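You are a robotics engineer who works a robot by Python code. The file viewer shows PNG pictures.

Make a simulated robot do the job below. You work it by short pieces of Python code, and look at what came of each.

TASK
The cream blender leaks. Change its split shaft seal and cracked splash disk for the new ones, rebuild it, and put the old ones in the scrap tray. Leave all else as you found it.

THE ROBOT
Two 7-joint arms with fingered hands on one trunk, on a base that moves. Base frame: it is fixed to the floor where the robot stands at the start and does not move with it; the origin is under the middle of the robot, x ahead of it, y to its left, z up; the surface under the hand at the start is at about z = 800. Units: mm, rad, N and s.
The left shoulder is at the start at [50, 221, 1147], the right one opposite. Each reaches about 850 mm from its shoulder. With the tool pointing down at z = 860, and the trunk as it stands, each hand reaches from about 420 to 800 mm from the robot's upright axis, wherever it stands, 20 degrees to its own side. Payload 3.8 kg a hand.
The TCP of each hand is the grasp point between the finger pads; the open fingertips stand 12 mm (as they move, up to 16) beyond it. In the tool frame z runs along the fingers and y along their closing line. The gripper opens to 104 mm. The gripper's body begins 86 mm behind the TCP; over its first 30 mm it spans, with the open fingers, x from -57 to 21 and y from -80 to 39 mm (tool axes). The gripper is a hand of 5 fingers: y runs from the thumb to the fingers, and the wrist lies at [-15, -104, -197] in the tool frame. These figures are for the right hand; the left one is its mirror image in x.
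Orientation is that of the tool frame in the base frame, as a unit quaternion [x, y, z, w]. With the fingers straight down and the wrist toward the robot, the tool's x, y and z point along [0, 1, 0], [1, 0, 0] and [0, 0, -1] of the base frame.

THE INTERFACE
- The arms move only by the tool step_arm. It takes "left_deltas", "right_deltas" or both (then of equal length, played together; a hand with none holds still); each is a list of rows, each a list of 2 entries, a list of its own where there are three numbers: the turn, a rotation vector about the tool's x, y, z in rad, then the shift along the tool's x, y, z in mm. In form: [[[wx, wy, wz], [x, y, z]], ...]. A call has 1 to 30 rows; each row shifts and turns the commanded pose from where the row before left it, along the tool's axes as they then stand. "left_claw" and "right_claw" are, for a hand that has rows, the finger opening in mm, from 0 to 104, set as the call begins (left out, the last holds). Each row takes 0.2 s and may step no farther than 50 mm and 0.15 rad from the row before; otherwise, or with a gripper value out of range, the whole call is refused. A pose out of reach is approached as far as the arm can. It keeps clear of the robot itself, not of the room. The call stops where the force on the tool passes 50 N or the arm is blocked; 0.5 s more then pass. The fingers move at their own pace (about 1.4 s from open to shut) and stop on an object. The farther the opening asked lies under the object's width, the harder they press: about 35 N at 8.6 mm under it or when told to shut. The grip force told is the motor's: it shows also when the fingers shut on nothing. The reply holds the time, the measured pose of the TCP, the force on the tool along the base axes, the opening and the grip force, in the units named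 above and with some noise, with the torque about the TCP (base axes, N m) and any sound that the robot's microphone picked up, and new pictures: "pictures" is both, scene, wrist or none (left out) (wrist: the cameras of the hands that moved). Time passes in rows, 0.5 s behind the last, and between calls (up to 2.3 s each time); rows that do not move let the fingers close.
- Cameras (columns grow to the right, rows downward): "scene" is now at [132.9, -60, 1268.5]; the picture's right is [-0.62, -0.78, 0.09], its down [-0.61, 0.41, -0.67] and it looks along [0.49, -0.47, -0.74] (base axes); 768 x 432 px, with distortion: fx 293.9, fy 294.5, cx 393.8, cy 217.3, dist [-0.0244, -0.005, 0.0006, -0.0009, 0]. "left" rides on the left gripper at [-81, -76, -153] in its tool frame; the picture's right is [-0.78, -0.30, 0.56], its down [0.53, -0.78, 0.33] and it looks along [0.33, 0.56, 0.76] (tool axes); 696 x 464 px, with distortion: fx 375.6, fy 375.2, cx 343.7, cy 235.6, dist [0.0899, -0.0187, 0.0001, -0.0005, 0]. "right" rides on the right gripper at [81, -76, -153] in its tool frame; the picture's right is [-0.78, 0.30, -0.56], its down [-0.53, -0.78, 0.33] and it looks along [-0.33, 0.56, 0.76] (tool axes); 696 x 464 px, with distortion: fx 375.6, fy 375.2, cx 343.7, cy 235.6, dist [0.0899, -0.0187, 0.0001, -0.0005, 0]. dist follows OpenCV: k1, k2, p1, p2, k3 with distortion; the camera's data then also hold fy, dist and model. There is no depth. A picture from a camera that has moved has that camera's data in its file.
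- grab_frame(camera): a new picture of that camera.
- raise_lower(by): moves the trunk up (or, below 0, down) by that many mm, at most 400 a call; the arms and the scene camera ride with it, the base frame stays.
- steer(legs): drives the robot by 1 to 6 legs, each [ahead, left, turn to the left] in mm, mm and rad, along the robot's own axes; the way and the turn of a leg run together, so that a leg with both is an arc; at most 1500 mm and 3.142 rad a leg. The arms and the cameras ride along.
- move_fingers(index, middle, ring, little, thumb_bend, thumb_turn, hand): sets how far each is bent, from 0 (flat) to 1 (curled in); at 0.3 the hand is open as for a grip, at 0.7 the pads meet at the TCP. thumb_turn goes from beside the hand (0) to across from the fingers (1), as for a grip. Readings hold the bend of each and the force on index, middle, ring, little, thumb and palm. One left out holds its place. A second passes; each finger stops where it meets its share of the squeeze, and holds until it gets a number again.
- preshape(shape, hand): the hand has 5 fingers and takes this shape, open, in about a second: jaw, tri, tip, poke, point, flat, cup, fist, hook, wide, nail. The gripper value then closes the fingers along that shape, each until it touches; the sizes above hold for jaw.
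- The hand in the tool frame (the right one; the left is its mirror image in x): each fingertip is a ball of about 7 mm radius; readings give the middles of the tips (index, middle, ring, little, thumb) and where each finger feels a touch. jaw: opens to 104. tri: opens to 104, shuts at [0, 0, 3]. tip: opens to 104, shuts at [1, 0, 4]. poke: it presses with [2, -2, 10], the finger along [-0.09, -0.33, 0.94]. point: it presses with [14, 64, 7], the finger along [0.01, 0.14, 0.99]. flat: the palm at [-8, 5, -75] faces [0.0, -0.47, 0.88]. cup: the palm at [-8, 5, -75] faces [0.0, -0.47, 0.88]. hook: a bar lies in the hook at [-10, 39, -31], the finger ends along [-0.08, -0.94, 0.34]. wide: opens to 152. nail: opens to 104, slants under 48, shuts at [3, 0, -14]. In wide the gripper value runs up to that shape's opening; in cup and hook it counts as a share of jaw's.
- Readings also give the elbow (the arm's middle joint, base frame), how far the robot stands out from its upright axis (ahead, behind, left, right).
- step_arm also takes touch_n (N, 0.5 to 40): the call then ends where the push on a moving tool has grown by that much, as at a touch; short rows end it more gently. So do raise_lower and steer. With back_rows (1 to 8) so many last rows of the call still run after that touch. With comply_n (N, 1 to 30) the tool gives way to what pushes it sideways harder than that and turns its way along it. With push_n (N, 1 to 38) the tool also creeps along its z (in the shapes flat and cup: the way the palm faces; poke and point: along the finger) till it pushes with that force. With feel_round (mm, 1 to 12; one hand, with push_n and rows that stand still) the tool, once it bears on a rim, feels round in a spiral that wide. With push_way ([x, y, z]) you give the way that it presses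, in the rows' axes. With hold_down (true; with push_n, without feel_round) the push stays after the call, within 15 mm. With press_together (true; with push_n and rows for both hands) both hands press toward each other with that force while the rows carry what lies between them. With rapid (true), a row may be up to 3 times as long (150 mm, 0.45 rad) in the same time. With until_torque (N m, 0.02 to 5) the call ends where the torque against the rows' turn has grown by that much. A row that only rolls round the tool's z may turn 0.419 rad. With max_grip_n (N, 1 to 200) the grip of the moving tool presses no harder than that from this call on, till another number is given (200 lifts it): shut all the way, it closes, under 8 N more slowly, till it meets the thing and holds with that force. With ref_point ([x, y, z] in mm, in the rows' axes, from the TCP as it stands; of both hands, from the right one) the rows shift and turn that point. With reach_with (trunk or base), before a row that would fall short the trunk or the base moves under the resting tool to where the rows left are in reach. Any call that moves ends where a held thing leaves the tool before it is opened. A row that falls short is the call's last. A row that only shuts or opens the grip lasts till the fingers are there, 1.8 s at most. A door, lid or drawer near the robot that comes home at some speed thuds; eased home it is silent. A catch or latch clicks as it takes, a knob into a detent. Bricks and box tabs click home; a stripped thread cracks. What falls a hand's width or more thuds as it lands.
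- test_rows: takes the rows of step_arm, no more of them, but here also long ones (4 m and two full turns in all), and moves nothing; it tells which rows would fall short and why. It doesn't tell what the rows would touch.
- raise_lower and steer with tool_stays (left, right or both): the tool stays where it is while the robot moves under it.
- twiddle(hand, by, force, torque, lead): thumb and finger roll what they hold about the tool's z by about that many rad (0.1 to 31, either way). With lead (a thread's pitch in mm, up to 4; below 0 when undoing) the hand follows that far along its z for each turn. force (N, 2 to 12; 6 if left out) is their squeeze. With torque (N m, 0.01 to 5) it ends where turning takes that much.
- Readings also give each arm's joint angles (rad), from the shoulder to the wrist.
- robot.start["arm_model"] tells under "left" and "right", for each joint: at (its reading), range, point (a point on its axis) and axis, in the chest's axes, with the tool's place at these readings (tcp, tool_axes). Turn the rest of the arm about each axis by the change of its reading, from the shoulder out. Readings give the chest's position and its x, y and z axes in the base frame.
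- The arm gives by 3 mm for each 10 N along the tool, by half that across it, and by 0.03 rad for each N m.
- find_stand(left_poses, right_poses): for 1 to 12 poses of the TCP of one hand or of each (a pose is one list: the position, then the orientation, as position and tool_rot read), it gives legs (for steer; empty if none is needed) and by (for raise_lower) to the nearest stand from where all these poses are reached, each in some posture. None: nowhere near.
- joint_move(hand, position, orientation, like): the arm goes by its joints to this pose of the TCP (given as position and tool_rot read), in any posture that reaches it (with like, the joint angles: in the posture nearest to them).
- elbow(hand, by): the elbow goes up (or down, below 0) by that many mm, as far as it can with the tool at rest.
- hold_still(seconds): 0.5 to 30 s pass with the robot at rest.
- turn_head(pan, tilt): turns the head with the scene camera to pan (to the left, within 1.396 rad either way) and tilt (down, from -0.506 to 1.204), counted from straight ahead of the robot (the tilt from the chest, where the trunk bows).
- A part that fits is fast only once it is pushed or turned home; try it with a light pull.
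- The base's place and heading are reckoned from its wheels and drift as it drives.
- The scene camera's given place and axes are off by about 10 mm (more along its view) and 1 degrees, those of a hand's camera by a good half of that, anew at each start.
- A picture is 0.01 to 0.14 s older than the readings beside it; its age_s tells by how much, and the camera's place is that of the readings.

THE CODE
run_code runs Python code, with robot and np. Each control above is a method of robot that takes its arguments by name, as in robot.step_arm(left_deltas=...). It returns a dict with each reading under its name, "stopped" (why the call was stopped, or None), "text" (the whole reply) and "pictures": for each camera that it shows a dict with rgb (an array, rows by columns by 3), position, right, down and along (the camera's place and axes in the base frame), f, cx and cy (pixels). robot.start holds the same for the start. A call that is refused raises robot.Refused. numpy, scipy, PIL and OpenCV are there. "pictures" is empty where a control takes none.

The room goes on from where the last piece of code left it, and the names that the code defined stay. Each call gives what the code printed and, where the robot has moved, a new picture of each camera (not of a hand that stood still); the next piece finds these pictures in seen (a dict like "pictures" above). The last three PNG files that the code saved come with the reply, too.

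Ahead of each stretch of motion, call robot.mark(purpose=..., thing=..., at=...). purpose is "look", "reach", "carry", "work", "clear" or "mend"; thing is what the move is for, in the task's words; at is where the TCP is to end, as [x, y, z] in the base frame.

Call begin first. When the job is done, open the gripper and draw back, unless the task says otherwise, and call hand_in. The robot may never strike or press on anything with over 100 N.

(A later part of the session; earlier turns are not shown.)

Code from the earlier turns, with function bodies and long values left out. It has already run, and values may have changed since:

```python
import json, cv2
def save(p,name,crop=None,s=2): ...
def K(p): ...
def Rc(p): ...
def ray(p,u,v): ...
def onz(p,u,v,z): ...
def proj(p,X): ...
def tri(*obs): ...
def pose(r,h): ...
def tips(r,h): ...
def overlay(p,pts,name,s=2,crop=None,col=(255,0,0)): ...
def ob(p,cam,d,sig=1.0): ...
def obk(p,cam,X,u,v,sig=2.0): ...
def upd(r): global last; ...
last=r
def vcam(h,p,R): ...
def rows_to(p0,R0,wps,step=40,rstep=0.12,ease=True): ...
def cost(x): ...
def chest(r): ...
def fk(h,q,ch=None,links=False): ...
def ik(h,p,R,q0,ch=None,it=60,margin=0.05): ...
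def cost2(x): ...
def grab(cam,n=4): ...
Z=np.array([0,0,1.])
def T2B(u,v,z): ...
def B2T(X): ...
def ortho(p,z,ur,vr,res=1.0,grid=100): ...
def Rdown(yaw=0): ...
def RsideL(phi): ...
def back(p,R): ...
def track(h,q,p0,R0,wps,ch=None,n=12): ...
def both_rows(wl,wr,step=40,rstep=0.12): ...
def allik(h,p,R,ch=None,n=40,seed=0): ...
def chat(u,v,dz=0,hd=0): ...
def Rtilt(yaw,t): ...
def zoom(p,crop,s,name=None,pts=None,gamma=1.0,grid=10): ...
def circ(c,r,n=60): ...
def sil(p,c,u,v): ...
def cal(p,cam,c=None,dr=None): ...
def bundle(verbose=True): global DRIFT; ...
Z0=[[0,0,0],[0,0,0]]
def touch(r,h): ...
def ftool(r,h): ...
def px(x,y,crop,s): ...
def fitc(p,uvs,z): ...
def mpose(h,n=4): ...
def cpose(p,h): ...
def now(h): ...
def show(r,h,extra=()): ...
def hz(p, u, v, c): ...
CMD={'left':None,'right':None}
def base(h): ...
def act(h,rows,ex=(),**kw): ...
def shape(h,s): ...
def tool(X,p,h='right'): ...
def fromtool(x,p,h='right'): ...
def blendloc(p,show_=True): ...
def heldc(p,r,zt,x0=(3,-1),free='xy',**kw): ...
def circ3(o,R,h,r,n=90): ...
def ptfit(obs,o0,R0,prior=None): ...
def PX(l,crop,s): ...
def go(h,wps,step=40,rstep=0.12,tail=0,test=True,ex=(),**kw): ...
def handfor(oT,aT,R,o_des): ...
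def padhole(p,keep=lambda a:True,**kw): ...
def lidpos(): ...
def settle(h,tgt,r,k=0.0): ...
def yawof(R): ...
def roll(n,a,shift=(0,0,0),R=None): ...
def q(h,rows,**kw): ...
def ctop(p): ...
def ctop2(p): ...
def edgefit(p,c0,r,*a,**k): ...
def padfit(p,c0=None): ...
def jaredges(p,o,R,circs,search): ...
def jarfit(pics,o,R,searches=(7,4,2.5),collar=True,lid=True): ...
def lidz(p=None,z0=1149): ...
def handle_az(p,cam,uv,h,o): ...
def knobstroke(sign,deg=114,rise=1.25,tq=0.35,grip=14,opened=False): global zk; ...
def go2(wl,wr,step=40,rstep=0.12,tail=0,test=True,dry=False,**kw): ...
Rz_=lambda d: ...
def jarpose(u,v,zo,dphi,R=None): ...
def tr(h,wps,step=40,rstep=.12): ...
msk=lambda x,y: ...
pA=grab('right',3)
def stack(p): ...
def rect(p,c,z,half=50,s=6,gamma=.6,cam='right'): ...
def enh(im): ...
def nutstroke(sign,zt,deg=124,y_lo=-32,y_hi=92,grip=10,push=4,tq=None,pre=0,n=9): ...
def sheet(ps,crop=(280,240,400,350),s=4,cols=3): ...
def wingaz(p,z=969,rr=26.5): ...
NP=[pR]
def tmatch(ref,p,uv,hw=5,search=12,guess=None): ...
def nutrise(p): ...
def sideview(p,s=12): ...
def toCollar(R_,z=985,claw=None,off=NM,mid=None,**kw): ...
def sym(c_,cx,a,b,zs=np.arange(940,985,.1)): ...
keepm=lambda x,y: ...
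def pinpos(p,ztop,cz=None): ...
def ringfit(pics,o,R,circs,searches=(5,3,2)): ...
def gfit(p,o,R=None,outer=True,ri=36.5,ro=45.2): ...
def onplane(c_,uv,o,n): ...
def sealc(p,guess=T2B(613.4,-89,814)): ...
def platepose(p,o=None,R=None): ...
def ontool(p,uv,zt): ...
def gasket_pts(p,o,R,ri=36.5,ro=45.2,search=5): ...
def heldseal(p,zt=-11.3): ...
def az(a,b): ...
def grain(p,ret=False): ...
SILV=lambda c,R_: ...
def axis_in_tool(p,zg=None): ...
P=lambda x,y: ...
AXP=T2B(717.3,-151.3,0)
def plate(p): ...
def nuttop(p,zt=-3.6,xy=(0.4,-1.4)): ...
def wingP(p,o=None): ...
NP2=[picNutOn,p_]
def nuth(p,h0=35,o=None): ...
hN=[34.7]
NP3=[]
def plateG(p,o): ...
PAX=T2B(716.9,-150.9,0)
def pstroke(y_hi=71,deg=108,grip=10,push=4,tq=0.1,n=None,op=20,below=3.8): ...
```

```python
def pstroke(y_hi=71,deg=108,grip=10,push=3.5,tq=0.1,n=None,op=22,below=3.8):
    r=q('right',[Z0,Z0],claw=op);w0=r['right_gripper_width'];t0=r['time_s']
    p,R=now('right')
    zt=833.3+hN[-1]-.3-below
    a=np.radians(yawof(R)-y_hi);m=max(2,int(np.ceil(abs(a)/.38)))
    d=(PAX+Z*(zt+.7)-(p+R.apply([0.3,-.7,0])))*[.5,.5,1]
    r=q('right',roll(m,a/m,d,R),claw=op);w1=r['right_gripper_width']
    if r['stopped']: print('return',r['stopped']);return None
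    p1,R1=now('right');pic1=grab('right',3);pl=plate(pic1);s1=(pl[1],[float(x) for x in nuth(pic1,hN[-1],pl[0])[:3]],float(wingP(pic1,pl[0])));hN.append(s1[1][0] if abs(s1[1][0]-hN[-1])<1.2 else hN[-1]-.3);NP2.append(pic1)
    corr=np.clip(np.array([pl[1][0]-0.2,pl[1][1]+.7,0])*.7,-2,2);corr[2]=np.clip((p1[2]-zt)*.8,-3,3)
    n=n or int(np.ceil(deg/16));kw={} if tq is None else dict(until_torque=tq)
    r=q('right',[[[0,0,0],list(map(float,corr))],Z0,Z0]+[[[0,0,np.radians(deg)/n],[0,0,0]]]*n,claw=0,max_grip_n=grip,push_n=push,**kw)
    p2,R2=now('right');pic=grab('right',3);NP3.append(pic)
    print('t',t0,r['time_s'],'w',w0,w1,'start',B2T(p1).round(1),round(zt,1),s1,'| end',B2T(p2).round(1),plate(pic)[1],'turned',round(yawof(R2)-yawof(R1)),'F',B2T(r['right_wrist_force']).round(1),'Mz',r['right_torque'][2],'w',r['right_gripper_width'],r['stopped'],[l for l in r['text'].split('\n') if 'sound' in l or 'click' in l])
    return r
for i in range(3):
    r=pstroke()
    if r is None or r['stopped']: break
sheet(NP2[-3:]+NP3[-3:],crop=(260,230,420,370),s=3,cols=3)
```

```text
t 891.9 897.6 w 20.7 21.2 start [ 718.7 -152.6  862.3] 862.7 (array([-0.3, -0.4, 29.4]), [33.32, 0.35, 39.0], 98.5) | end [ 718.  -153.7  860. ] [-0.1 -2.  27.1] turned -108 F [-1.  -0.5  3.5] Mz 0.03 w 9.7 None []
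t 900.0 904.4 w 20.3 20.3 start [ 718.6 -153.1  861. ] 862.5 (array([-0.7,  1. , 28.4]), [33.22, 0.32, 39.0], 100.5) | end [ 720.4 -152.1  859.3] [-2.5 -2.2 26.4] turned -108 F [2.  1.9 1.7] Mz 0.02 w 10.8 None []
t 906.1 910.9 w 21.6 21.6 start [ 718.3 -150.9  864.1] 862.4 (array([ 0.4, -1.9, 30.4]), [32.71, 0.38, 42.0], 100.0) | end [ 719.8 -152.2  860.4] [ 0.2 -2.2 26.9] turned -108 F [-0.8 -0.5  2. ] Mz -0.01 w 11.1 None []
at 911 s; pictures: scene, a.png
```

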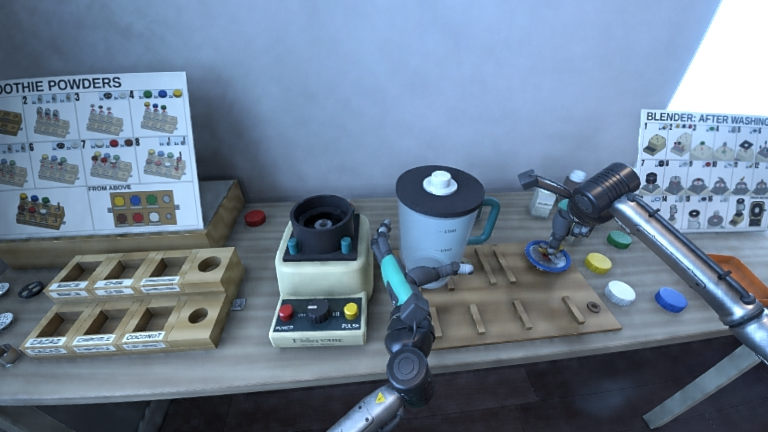

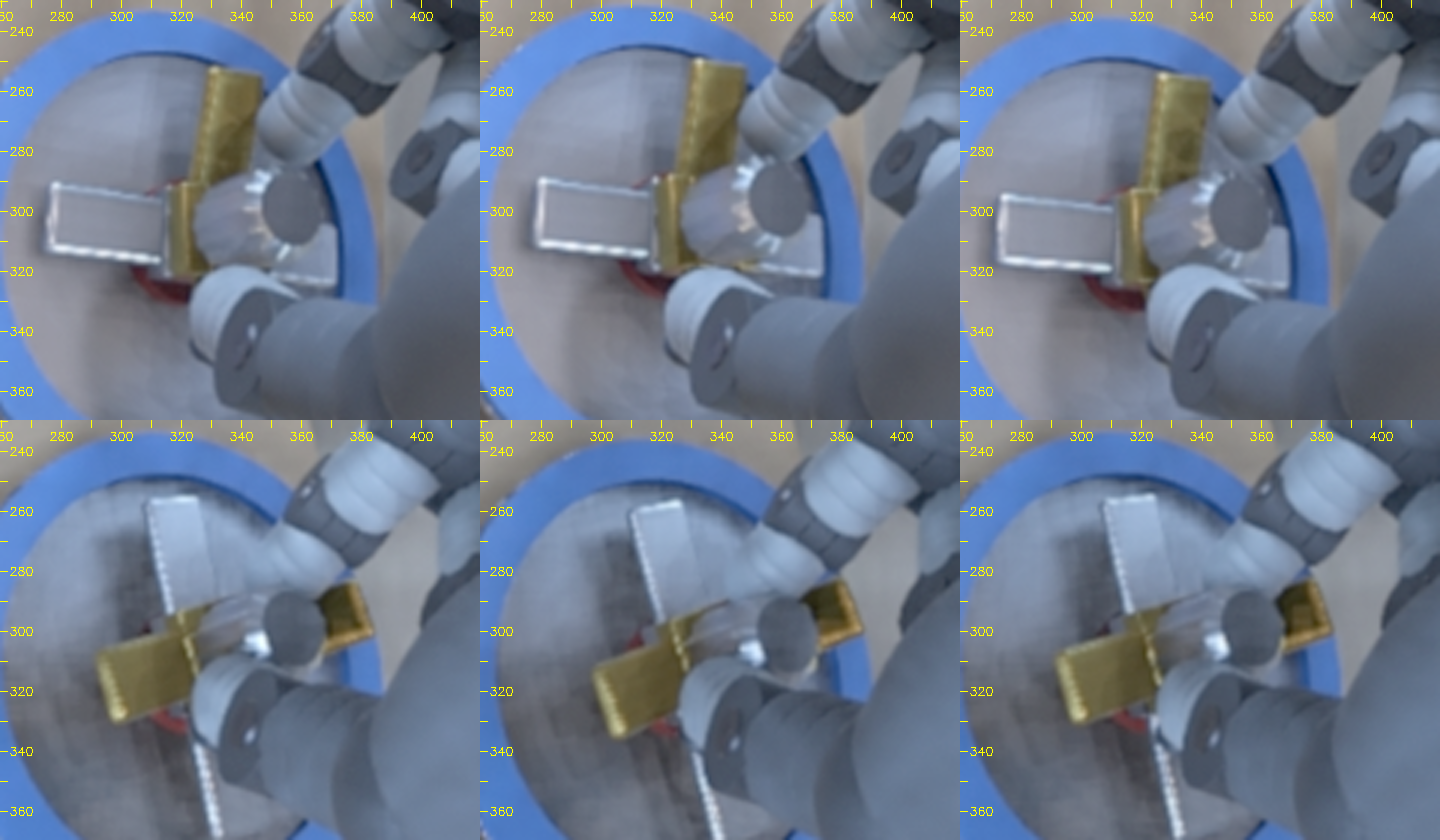

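```python
for i in range(6):
    r=pstroke(y_hi=69,deg=108,below=3.3)
    if r is None or r['stopped']: break
    if abs(wingP(NP2[-1])-100)>10: print('wings moved');break
sheet(NP2[-3:]+NP3[-3:],crop=(260,230,420,370),s=3,cols=3)
```

```text
t 913.2 917.5 w 21.7 21.7 start [ 716.1 -151.5  862.6] 862.4 (array([-0.6,  1.1, 28.2]), [32.56, 0.33, 41.0], 98.0) | end [ 717.8 -151.8  857.4] [-1.1 -1.1 25.3] turned -108 F [1.5 0.9 4.2] Mz 0.0 w 13.5 None []
t 919.6 924.8 w 23.5 23.5 start [ 715.7 -153.3  862.1] 862.3 (array([-0.8, -0. , 29.2]), [32.44, 0.49, 39.0], 97.5) | end [ 718.6 -153.4  859.2] [-0.4 -2.4 26.5] turned -108 F [-0.3 -0.5  1.3] Mz 0.05 w 13.2 None []
t 926.3 930.4 w 24.8 25.3 start [ 717.3 -150.6  865.1] 862.1 (array([ 0.4, -0.8, 31.6]), [32.05, 0.48, 42.0], 95.0) | end [ 718.1 -152.4  858.9] [ 0.3 -1.4 26.1] turned -108 F [-1.   1.   2.6] Mz 0.03 w 13.9 None []
t 931.9 935.9 w 23.2 23.5 start [ 718.2 -150.7  862.7] 861.8 (array([-1.3,  0.2, 29. ]), [32.21, 0.35, 42.0], 97.0) | end [ 719.5 -150.1  858.2] [-1.  -1.2 25. ] turned -108 F [-0.7 -1.6  3.4] Mz 0.03 w 14.9 None []
t 937.2 941.2 w 20.1 19.6 start [ 719.4 -150.5  863.6] 861.9 (array([ 0.2, -2. , 29.8]), [31.55, 0.48, 40.0], 94.0) | end [ 719.2 -149.8  860.5] [-1.9 -1.3 27.2] turned -108 F [1.9 3.2 1.8] Mz 0.01 w 11.2 None []
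t 943.7 947.9 w 21.9 22.0 start [ 717.5 -152.   859.7] 861.2 (array([-1.4, -0.5, 26.5]), [31.39, 0.52, 43.0], 101.0) | end [ 719.2 -150.8  858.4] [-1.8 -0.4 24.8] turned -108 F [2.  1.7 2.7] Mz 0.07 w 15.2 None []
at 948 s; pictures: scene, right, a.png
```

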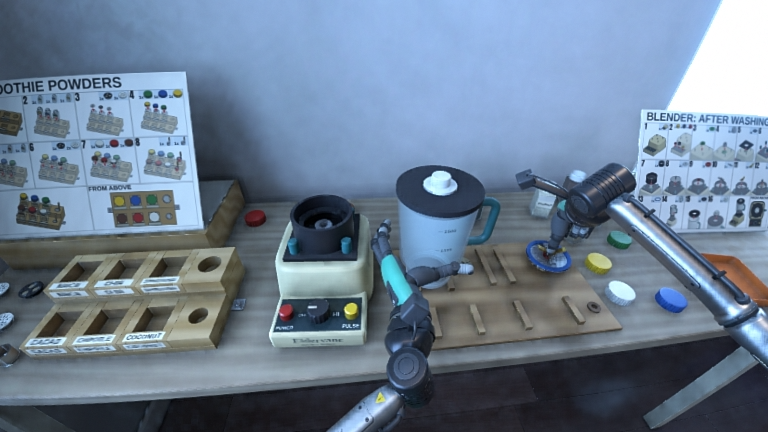

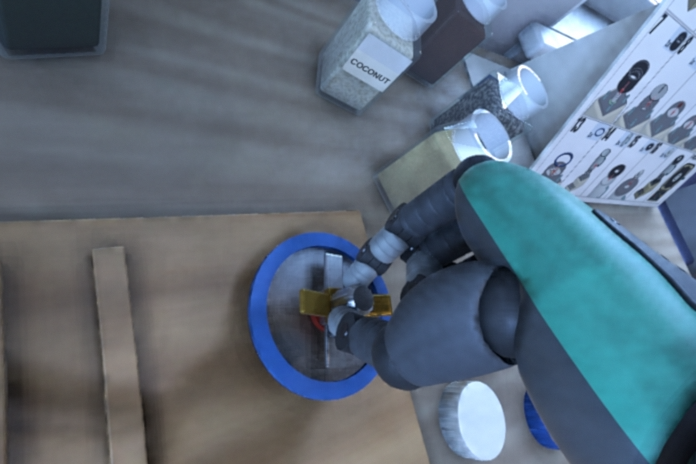

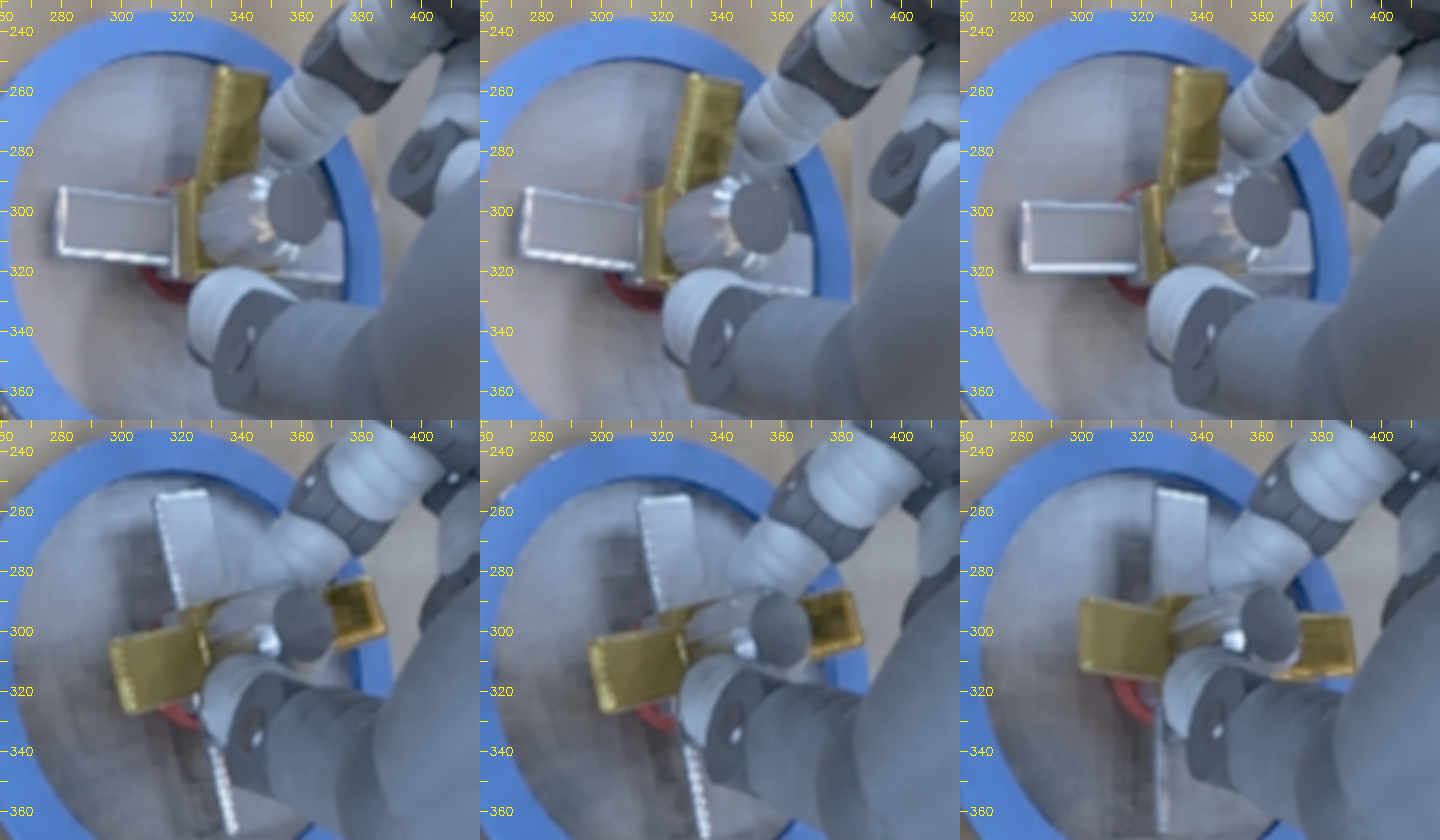

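```python
r=q('right',[Z0,Z0],claw=22)
p,R=now('right');y_hi=28;zt=833.3+31.1-3.3
a=np.radians(yawof(R)-y_hi);m=4
d=(PAX+Z*(zt+.7)-(p+R.apply([0.3,-.7,0])))*[.5,.5,1]
r=q('right',roll(m,a/m,d,R),claw=22)
p1,R1=now('right');pic1=grab('right',4);pl=plate(pic1);print(B2T(p1),yawof(R1),pl[1:],nuth(pic1,31,pl[0]),wingP(pic1,pl[0]));NP2.append(pic1)
sheet([pic1,pA],crop=(280,250,400,350),s=6,cols=2)
```

```text
[ 717.52 -151.87  862.49] 27.985322652557432 (array([-0.5, -0.4, 28.5]), array([0.01, 0.01]), np.float64(0.49), 73) (np.float64(31.14), 0.79, 43, array([356. , 300.1])) 79.5
at 950 s; pictures: scene, right, a.png
```

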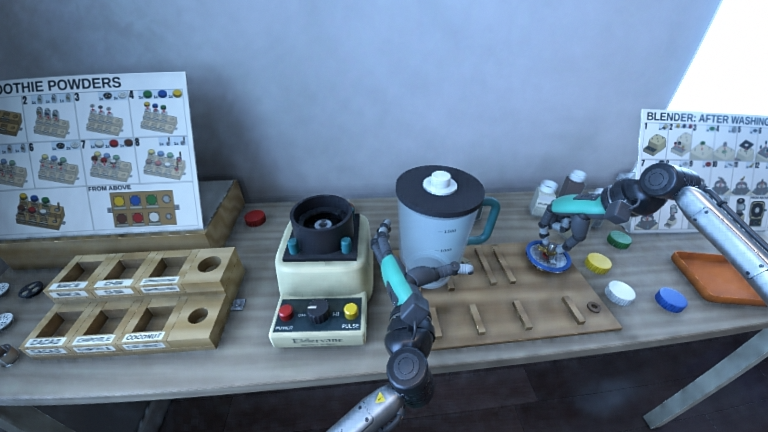

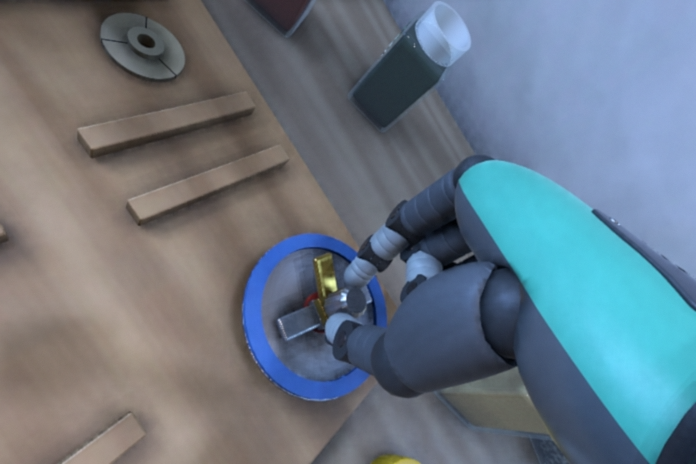

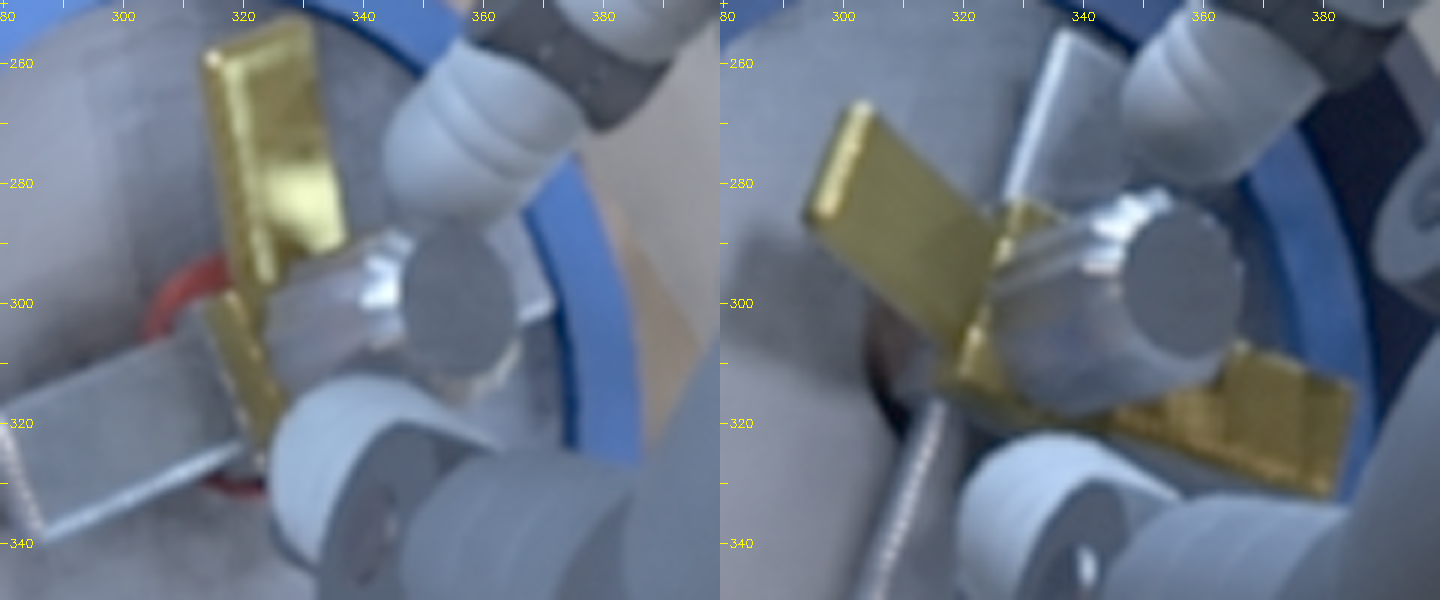

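```python
r=q('right',[[[0,0,0],[-0.4,0.2,0.3]],Z0,Z0,Z0,Z0,Z0,Z0],claw=0,max_grip_n=18,push_n=11)
show(r,'right',['fingertips','finger forces']);pic=grab('right',3);print(plate(pic)[1:],wingP(pic));a0=pic
r=q('right',[[[0,0,np.radians(4)],[0,0,0]]]*12,push_n=11,until_torque=0.2)
show(r,'right',['fingertips','finger forces']);pic=grab('right',3);print(yawof(now('right')[1]),plate(pic)[1:],wingP(pic),nuth(pic,31),r['right_torque'],touch(r,'right'))
sheet([a0,pic],crop=(280,250,400,350),s=6,cols=2)
```

```text
t 952.9 stopped: None | T [ 718.4 -149.1  854.9] F [-0.6 -1.1 11.1] M [ 0.02 -0.02  0.02] w 10.2 g 17.5 fingertips=[[2.1, 11.5, 4.3], [-7.6, -1.8, -57.1], [-25.1, -5.3, -64.3], [-37.8, -5.1, -71.8], [-1.4, -13.1, 3.2]] finger forces=[23.9, 0.1, 0.0, 0.0, 20.7, 0.1]
   > stops so far: 1
(array([-0.2, -1.3, 21.5]), array([0.01, 0.01]), np.float64(0.53), 73) 82.0
t 955.9 stopped: None | T [ 718.7 -149.9  853.2] F [ 2.5  1.5 10.1] M [-0.05 -0.03  0.01] w 9.2 g 18.3 fingertips=[[0.1, 8.9, 2.9], [-8.5, -2.0, -57.8], [-25.6, -3.8, -65.1], [-36.7, -5.3, -71.1], [2.3, -10.6, 2.6]] finger forces=[24.2, 0.0, 0.0, 0.0, 16.2, 0.1]
   > stops so far: 1
-19.927574761935546 (array([ 1. , -0.8, 20. ]), array([-0.02, -0.  ]), np.float64(0.62), 72) 72.3 (np.float64(31.38), 0.5, 40, array([363.9, 294.7])) [-0.06, -0.01, 0.01] ['right_touch: [[0.9, 8.7, 5.0], -, -, -, [2.3, -7.6, 3.0]]']
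at 956 s; pictures: scene, right, a.png
```

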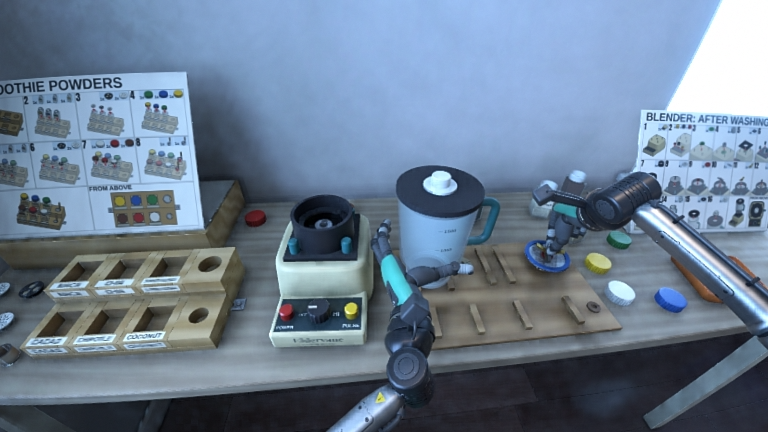

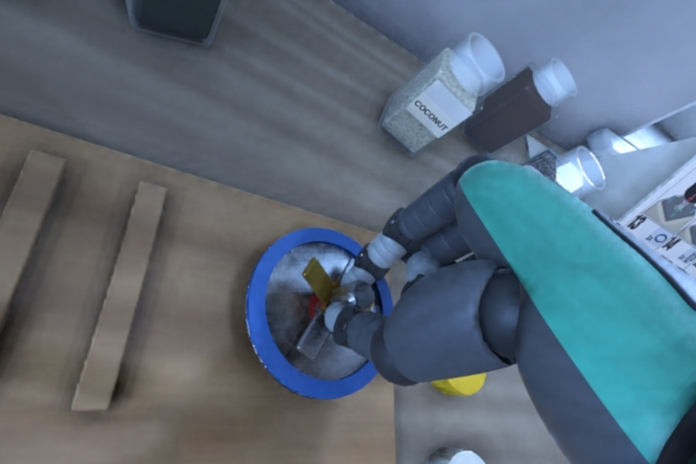

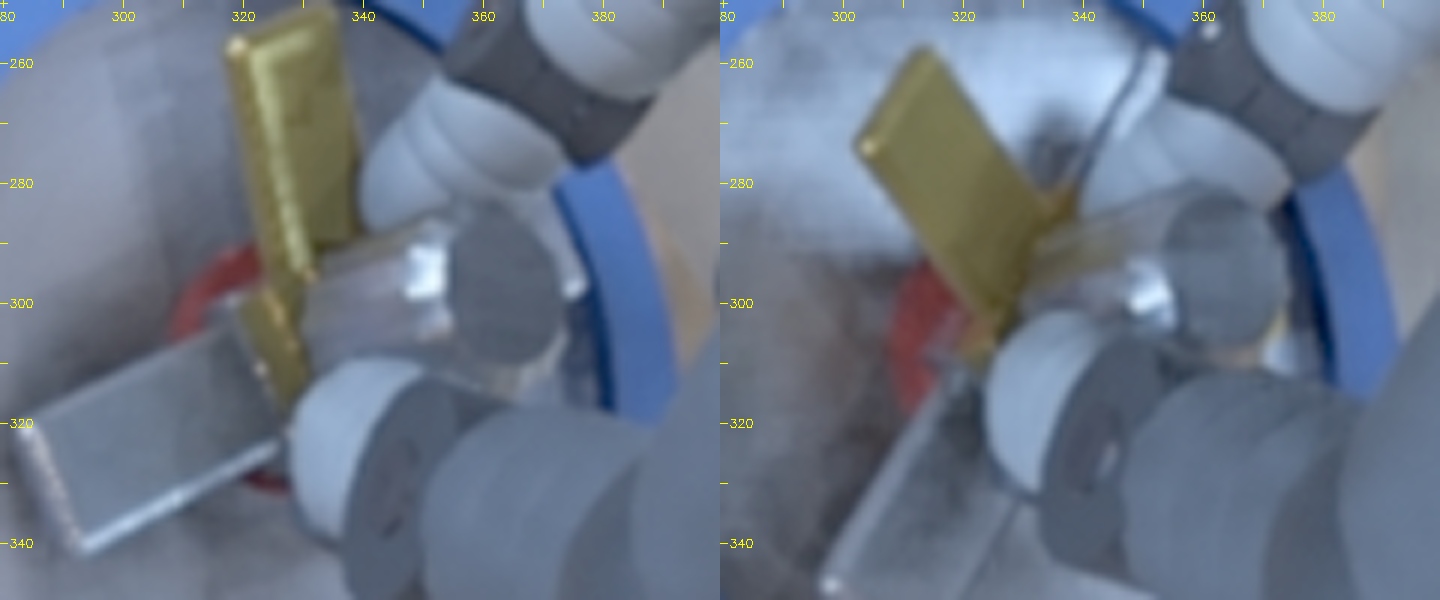

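```python
robot.mark(purpose='reach',thing='blade plate (by its cap nut)',at=list(map(float,AXP+Z*861)))
r=q('right',[[[0,0,0],[0,0,-1.5]],[[0,0,0],[0,0,-1.5]],Z0],claw=22)
p,R=now('right');pic=grab('right',3);pl=plate(pic);print(B2T(p),pl[1:],r['right_gripper_width'],B2T(r['right_wrist_force']))
d=np.array([(pl[1][0]-.3)*.8,(pl[1][1]+.7)*.8,pl[1][2]-27.6])
r=q('right',[[[0,0,0],list(map(float,d/2))]]*2+[Z0],claw=22)
p1,R1=now('right');pic1=grab('right',4);pl=plate(pic1);print(B2T(p1),yawof(R1),B2T(pl[0]),pl[1:],nuth(pic1,31,pl[0]),wingP(pic1,pl[0]));NP2.append(pic1)
sheet([pic1,pA],crop=(280,250,400,350),s=6,cols=2)
```

```text
[ 718.56 -151.55  850.57] (array([ 1.5, -0.4, 16.9]), array([-0.01, -0.  ]), np.float64(0.7), 69) 21.5 [ 0.8 -0.3  0.4]
[ 720.07 -149.6   859.5 ] -20.087589558384373 [ 718.88 -149.54  832.77] (array([-0.3, -1.2, 26.7]), array([-0.01,  0.  ]), np.float64(0.53), 71) (np.float64(31.86), 0.37, 37, array([358.1, 299.4])) 74.8
at 958 s; pictures: scene, right, a.png
```

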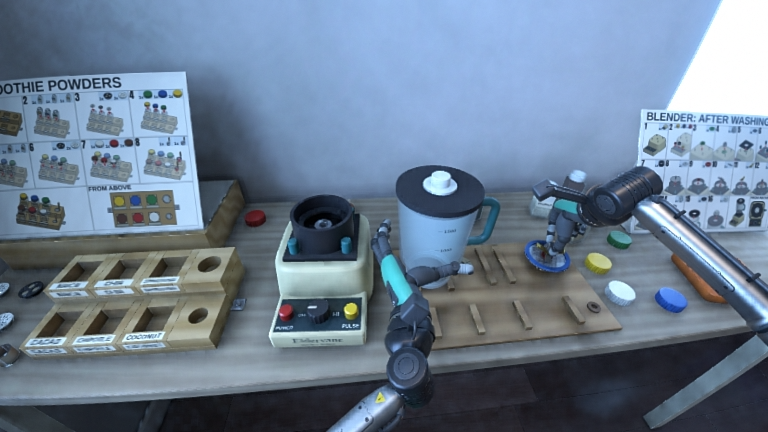

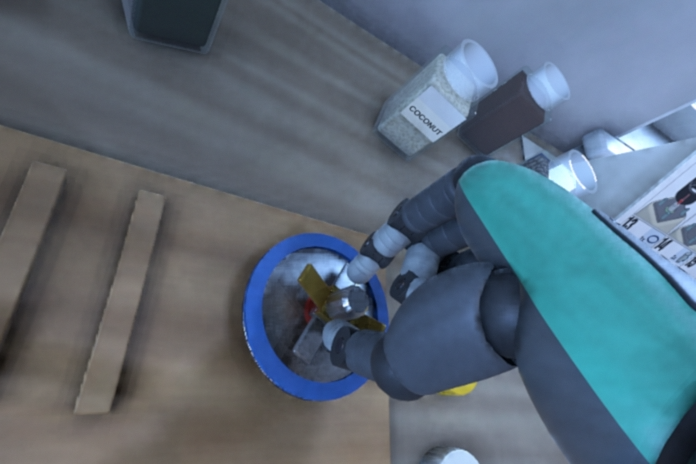

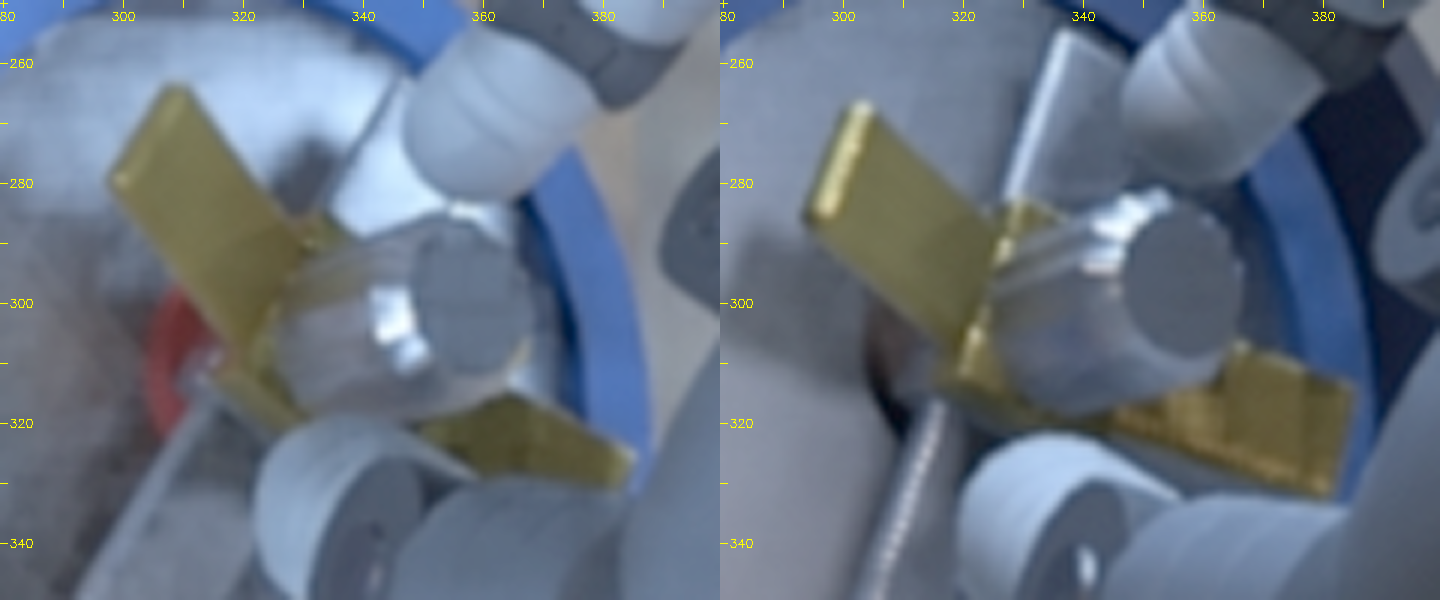

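```python
r=q('right',[[[0,0,0],[-0.3,-0.3,-0.3]],Z0,Z0,Z0,Z0],claw=0,max_grip_n=14);show(r,'right',['fingertips','finger forces'])
pic=grab('right',3);print(plate(pic)[1:])
robot.mark(purpose='carry',thing='blade plate with gasket',at=list(map(float,T2B(733,304.4,978))))
r=q('right',[[[0,0,0],[0,0,-d]] for d in (2,3,4,6,8,9,6)]+[Z0,Z0]);show(r,'right',['fingertips','finger forces'])
pic=grab('right',4);o_=fromtool([0,-1,27],pic);pl=plateG(pic,o_);print(B2T(pl[0]),pl[1:]);picLift=pic
zoom(pic,(200,200,460,440),4,'a.png',gamma=.7);
```

```text
t 960.1 stopped: None | T [ 719.8 -150.   859.4] F [-0.1  0.4 -1.3] M [-0.03 -0.    0.01] w 11.6 g 14.0 fingertips=[[1.2, 12.4, 4.5], [-9.7, -2.8, -57.3], [-24.8, -5.0, -66.0], [-35.7, -6.1, -70.1], [-0.4, -12.8, 2.8]] finger forces=[12.4, 0.0, 0.0, 0.0, 11.9, 0.0]
   > stops so far: 1
(array([-0.1, -0.7, 25.6]), array([-0.01, -0.01]), np.float64(0.6), 74)
t 962.3 stopped: None | T [ 717.7 -149.5  899.9] F [ 1.4 -0.8 -1.7] M [-0.01 -0.    0.01] w 11.6 g 14.0 fingertips=[[1.2, 12.4, 4.5], [-9.7, -2.8, -57.3], [-24.8, -5.0, -66.0], [-35.7, -6.1, -70.1], [1.0, -12.7, 2.8]] finger forces=[12.4, 0.0, 0.0, 0.1, 12.0, 0.0]
   > stops so far: 1
[ 717.07 -149.19  874.2 ] (array([ 0. , -0.8, 25.6]), array([ 0., -0.]), np.float64(0.64), 74)
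at 963 s; pictures: scene, right, a.png
```

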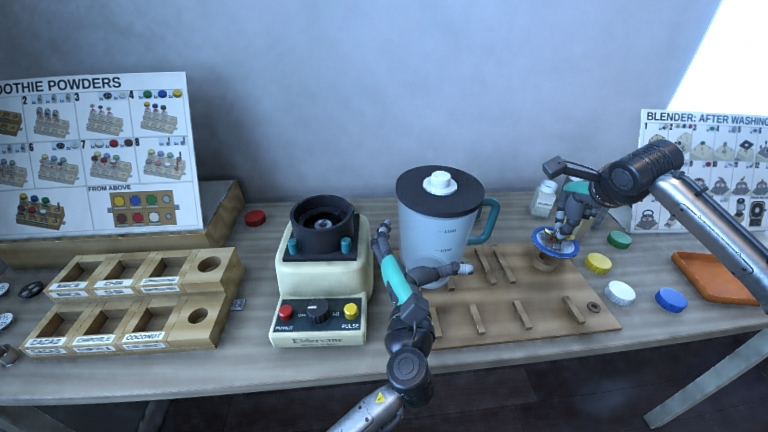

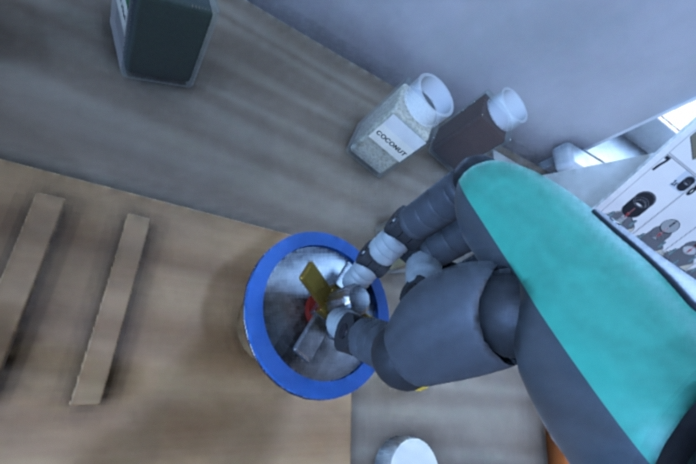

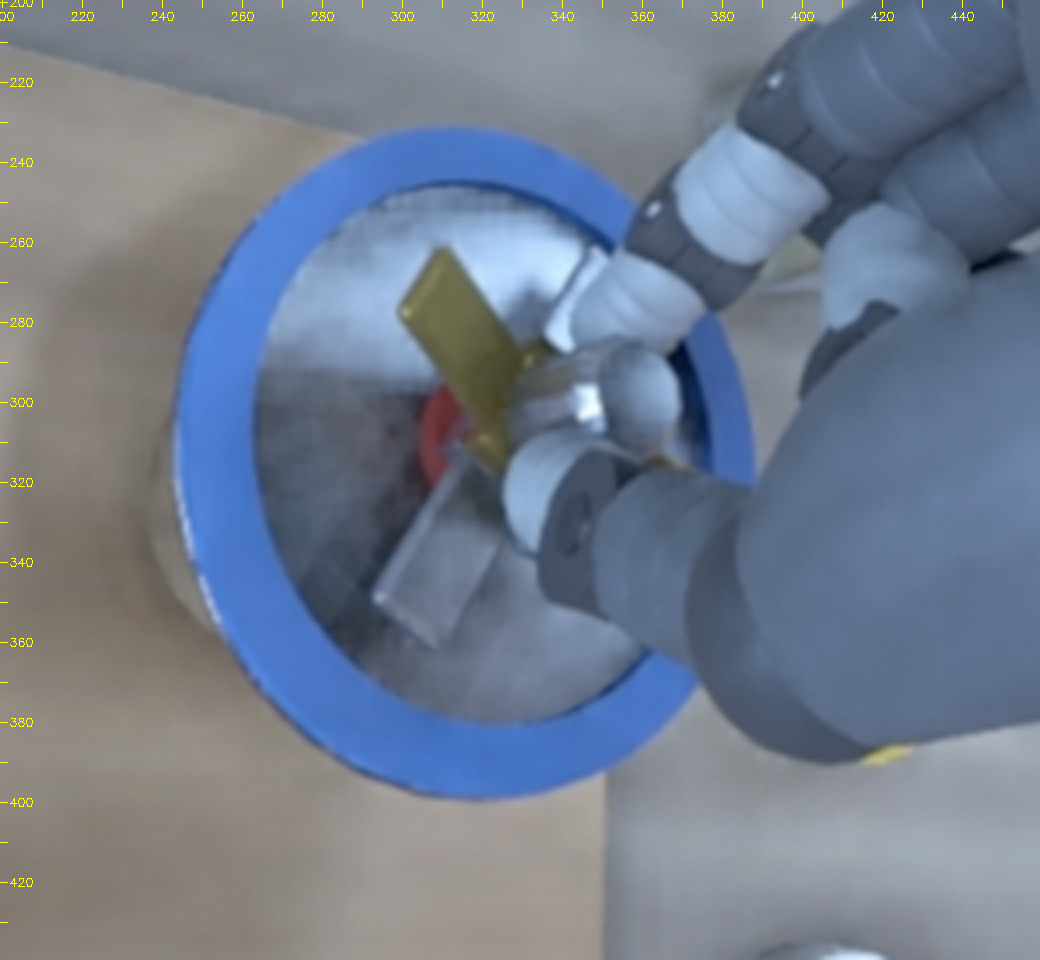

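```python
CMD['right']=None
GT=np.array([0,-.8,0]);RC_=Rdown(88);NAXc=T2B(733,304.4,0)
ctrl=np.array([B2T(now('right')[0]),[712,-138,935],[680,-85,990],[645,10,1050],[635,120,1072],[690,240,1062],[728,297,1040],B2T(NAXc-RC_.apply(GT)+Z*1020)])
from scipy.interpolate import PchipInterpolator
def smooth(ctrl,n,yaw0,yaw1,ease=True):
    s=np.r_[0,np.cumsum(np.linalg.norm(np.diff(ctrl,axis=0),axis=1))];f=PchipInterpolator(s,ctrl)
    v=np.minimum(1,np.minimum((np.arange(n)+.7)/3.5,(n-np.arange(n)-.3)/4.5)) if ease else np.ones(n)
    t=np.cumsum(v)/v.sum()
    return [(T2B(*f(x*s[-1])),Rdown(yaw0+(yaw1-yaw0)*x)) for x in t],s[-1]
W,L=smooth(ctrl,27,-20,88);print(L)
for w in W[::3]: print(B2T(w[0]).round(),round(yawof(w[1])))
tr('right',W,step=45,rstep=.14)
print(B2T(grab('left',1)['position']),B2T(last['left_elbow']))
```

```text
577.1403472412954
[ 717. -148.  905.] -19
[ 705. -126.  952.] -9
[675. -75. 998.] 5
[ 651.  -16. 1039.] 19
[ 639.   52. 1062.] 33
[ 635.  125. 1072.] 47
[ 662.  194. 1068.] 61
[ 702.  259. 1058.] 74
[ 730.  301. 1033.] 86
27 every row is in reach
[524.61 177.51 991.3 ] [310.16 465.16 848.3 ]
at 963 s; pictures: scene
```

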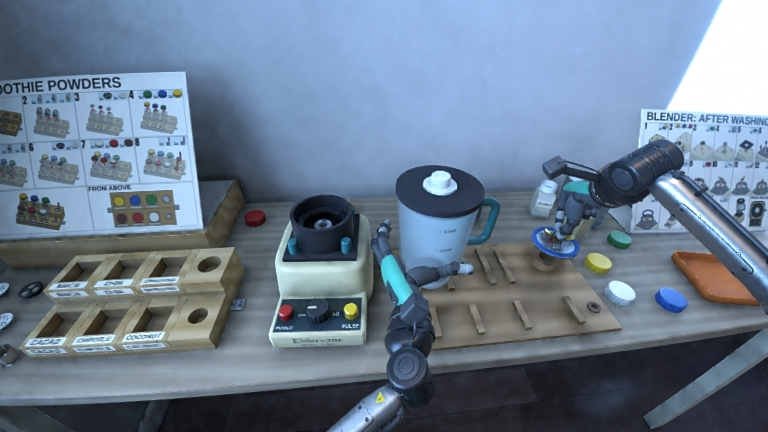

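```python
ctrl=np.array([B2T(now('right')[0]),[712,-138,938],[680,-85,1003],[643,10,1062],[635,120,1075],[690,240,1062],[728,297,1038],B2T(NAXc-RC_.apply(GT)+Z*1012)])
W,L=smooth(ctrl,28,-20,88)
r=go('right',W,step=45,rstep=.14,tail=2,ex=['finger forces'])
pic=grab('right',4);o_=fromtool([0,-1,25.6],pic);pl=plateG(pic,o_);print(B2T(pl[0]),pl[1:]);picOverCollar=pic
c_=cal(pic,'right')
zoom(c_,(180,180,460,440),4,'a.png',gamma=.6,pts=np.vstack([circ(NAXc+Z*965,46.1),circ(NAXc+Z*965,51.5)]));
```

```text
t 968.9 stopped: None | T [ 733.8  302.8 1011.4] F [-0.2  0.1 -1.9] M [-0.02  0.01  0.  ] w 11.5 g 14.3 finger forces=[12.3, 0.0, 0.1, 0.1, 12.0, 0.0]
   > stops so far: 1
[733.42 301.62 986.96] (array([ 0.2, -1.2, 24.5]), array([0.02, 0.03]), np.float64(0.47), 74)
at 969 s; pictures: scene, right, a.png
```

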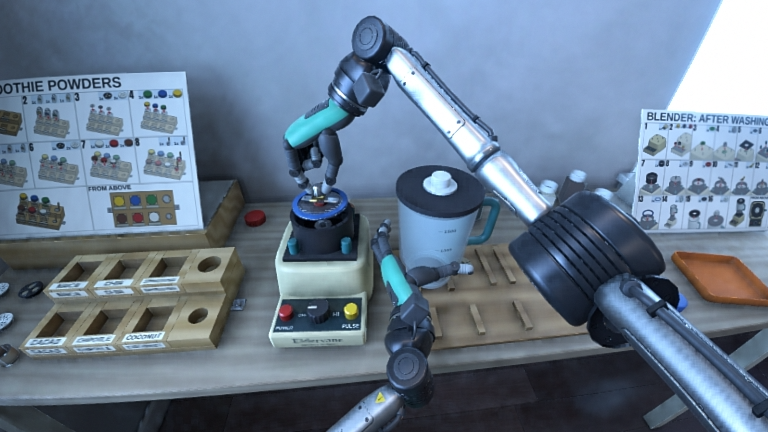

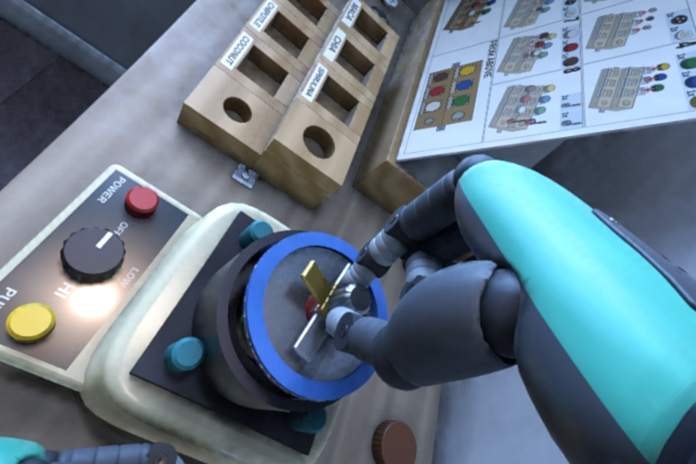

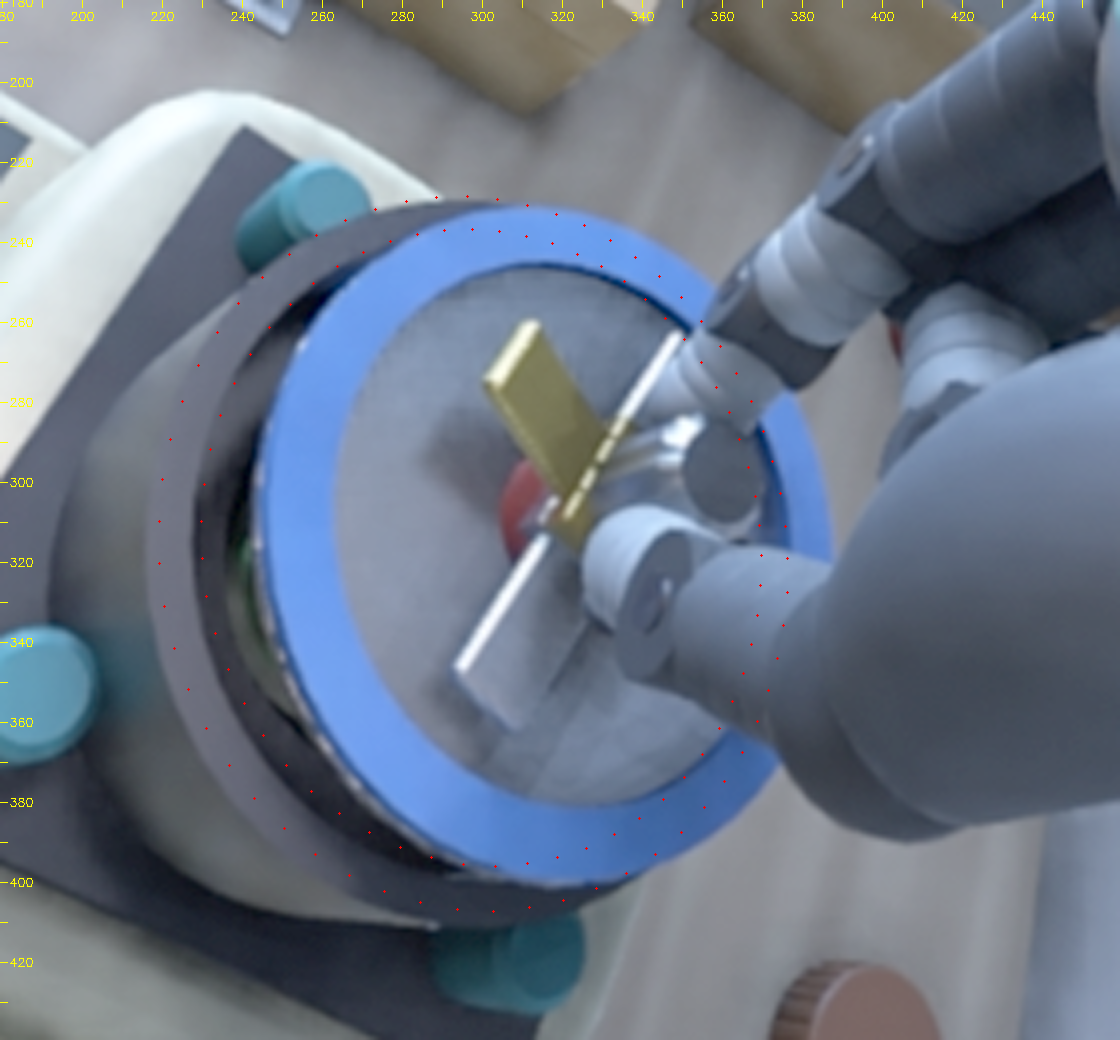

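```python
def collarfit(pic,og,free='xy',z=965,c0=None):
    c_=cal(pic,'right');poly=proj(c_,np.vstack([circ(og,46.5),circ(og-Z*7,46.5)])).astype(np.float32);hull=cv2.convexHull(poly)
    mask=lambda x,y: cv2.pointPolygonTest(hull,(float(x),float(y)),True)>-1 or (x>345 and y>300)
    c0=NAXc+Z*z if c0 is None else c0
    out=[]
    for r_ in (46.1,52.0):
        c,rr,e,n=edgefit(c_,c0,r_,free,search=5,n=240,mask=mask);out.append((c,rr,e,n))
    return out
for fr in ('xy','xyz','xyr'):
    for c,rr,e,n in collarfit(pic,pl[0],fr): print(fr,B2T(c).round(2),round(rr,2),round(e,2),n)
o2,R2,e,inn,out=gfit(pic,pl[0],outer=False);print(B2T(o2),B2T(R2.apply(Z)),e)
for pk in (picLift,pic):
    c_=cal(pk,'right');o_=fromtool([0,-1,25.6],pk)
    print([ (tool(edgefit(c_,o_,r_,'xy',search=3,n=180,mask=lambda x,y:x>345 and (y>315 or y<290))[0],pk)).round(2) for r_ in (36.5,45.2)], nuttop(pk,-5.7)[1:], B2T(cpose(pk,'right')[1].apply(Z)).round(3))
sheet([picLift,pic],crop=(230,220,400,410),s=4,cols=2)
```

```text
xy [732.43 302.6  965.  ] 46.1 0.17 81
xy [732.5  302.79 965.  ] 52.0 0.25 91
xyz [732.12 302.25 966.6 ] 46.1 0.14 85
xyz [732.45 302.7  965.44] 52.0 0.25 91
xyr [732.8  302.85 965.  ] 46.47 0.14 85
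xyr [732.63 302.86 965.  ] 52.12 0.25 91
[733.06 301.18 987.98] [0.02 0.04 1.  ] 0.14907811936146065
[array([-0.13, -0.61, 25.6 ]), array([ 0.17, -1.19, 25.6 ])] (array([-0.7, -0.7, -5.7]), 0.32, 32) [ 0.  0. -1.]
[array([-0.18, -0.54, 25.6 ]), array([ 0.54, -1.75, 25.6 ])] (array([-1.3, -0.3, -5.7]), 0.32, 25) [-0. -0. -1.]
at 969 s; pictures: a.png
```

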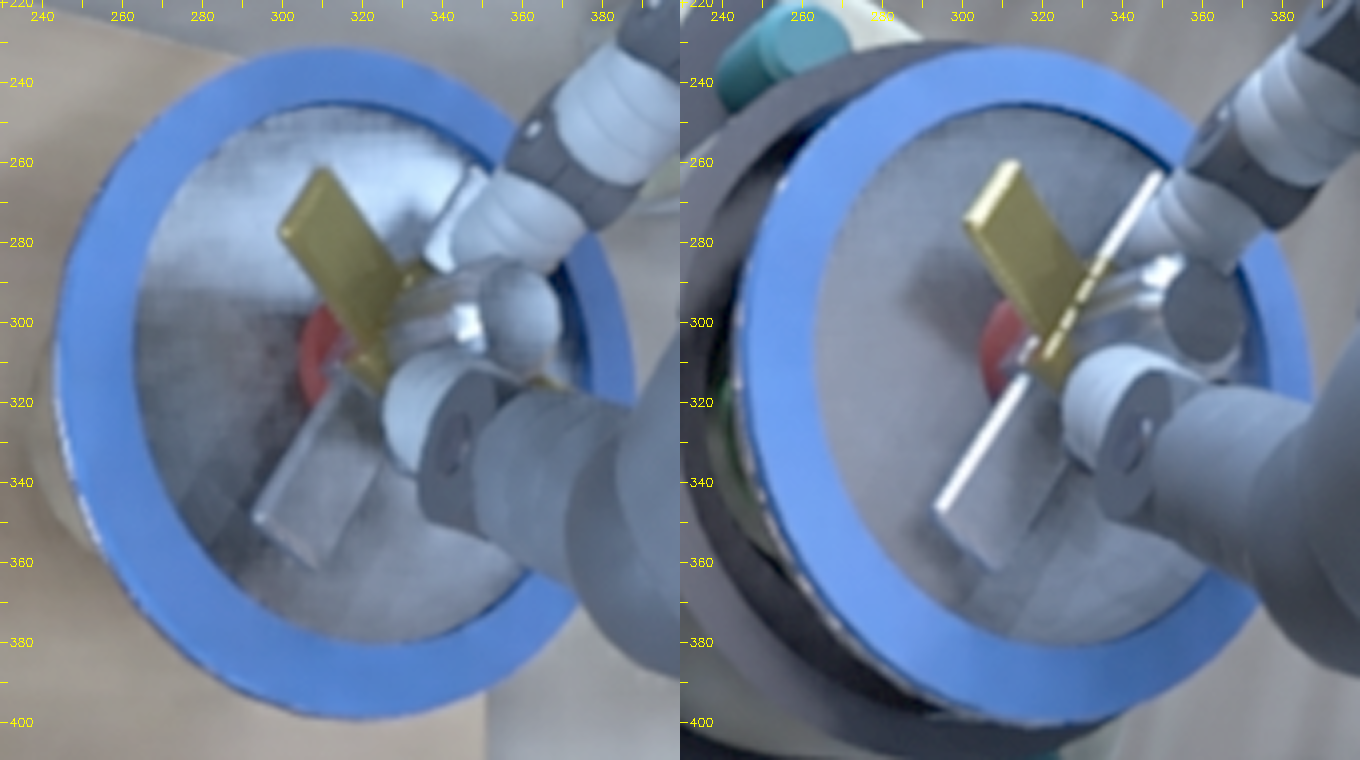

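```python
pc,Rc__=base('right')
r=go('right',[(pc+T2B(-1.0,0.8,-11),RC_)],step=4,tail=2)
pic=grab('right',4);og=fromtool([0,-.8,25.6],pic);print('plate',B2T(og).round(2))
for c,rr,e,n in collarfit(pic,og,'xy',c0=T2B(732.5,302.8,965)): print(B2T(c).round(2),round(rr,2),round(e,2),n)
sheet([pic],crop=(200,200,420,440),s=4,cols=1)
```

```text
t 970.3 stopped: None | T [ 732.   304.5 1000. ] F [-0.5  0.2 -2.9] M [-0.03 -0.01 -0.01] w 11.5 g 14.1 
   > stops so far: 1
plate [732.02 303.63 974.4 ]
[732.03 303.18 965.  ] 46.1 0.14 43
[732.18 303.3  965.  ] 52.0 0.23 105
at 970 s; pictures: scene, right, a.png
```

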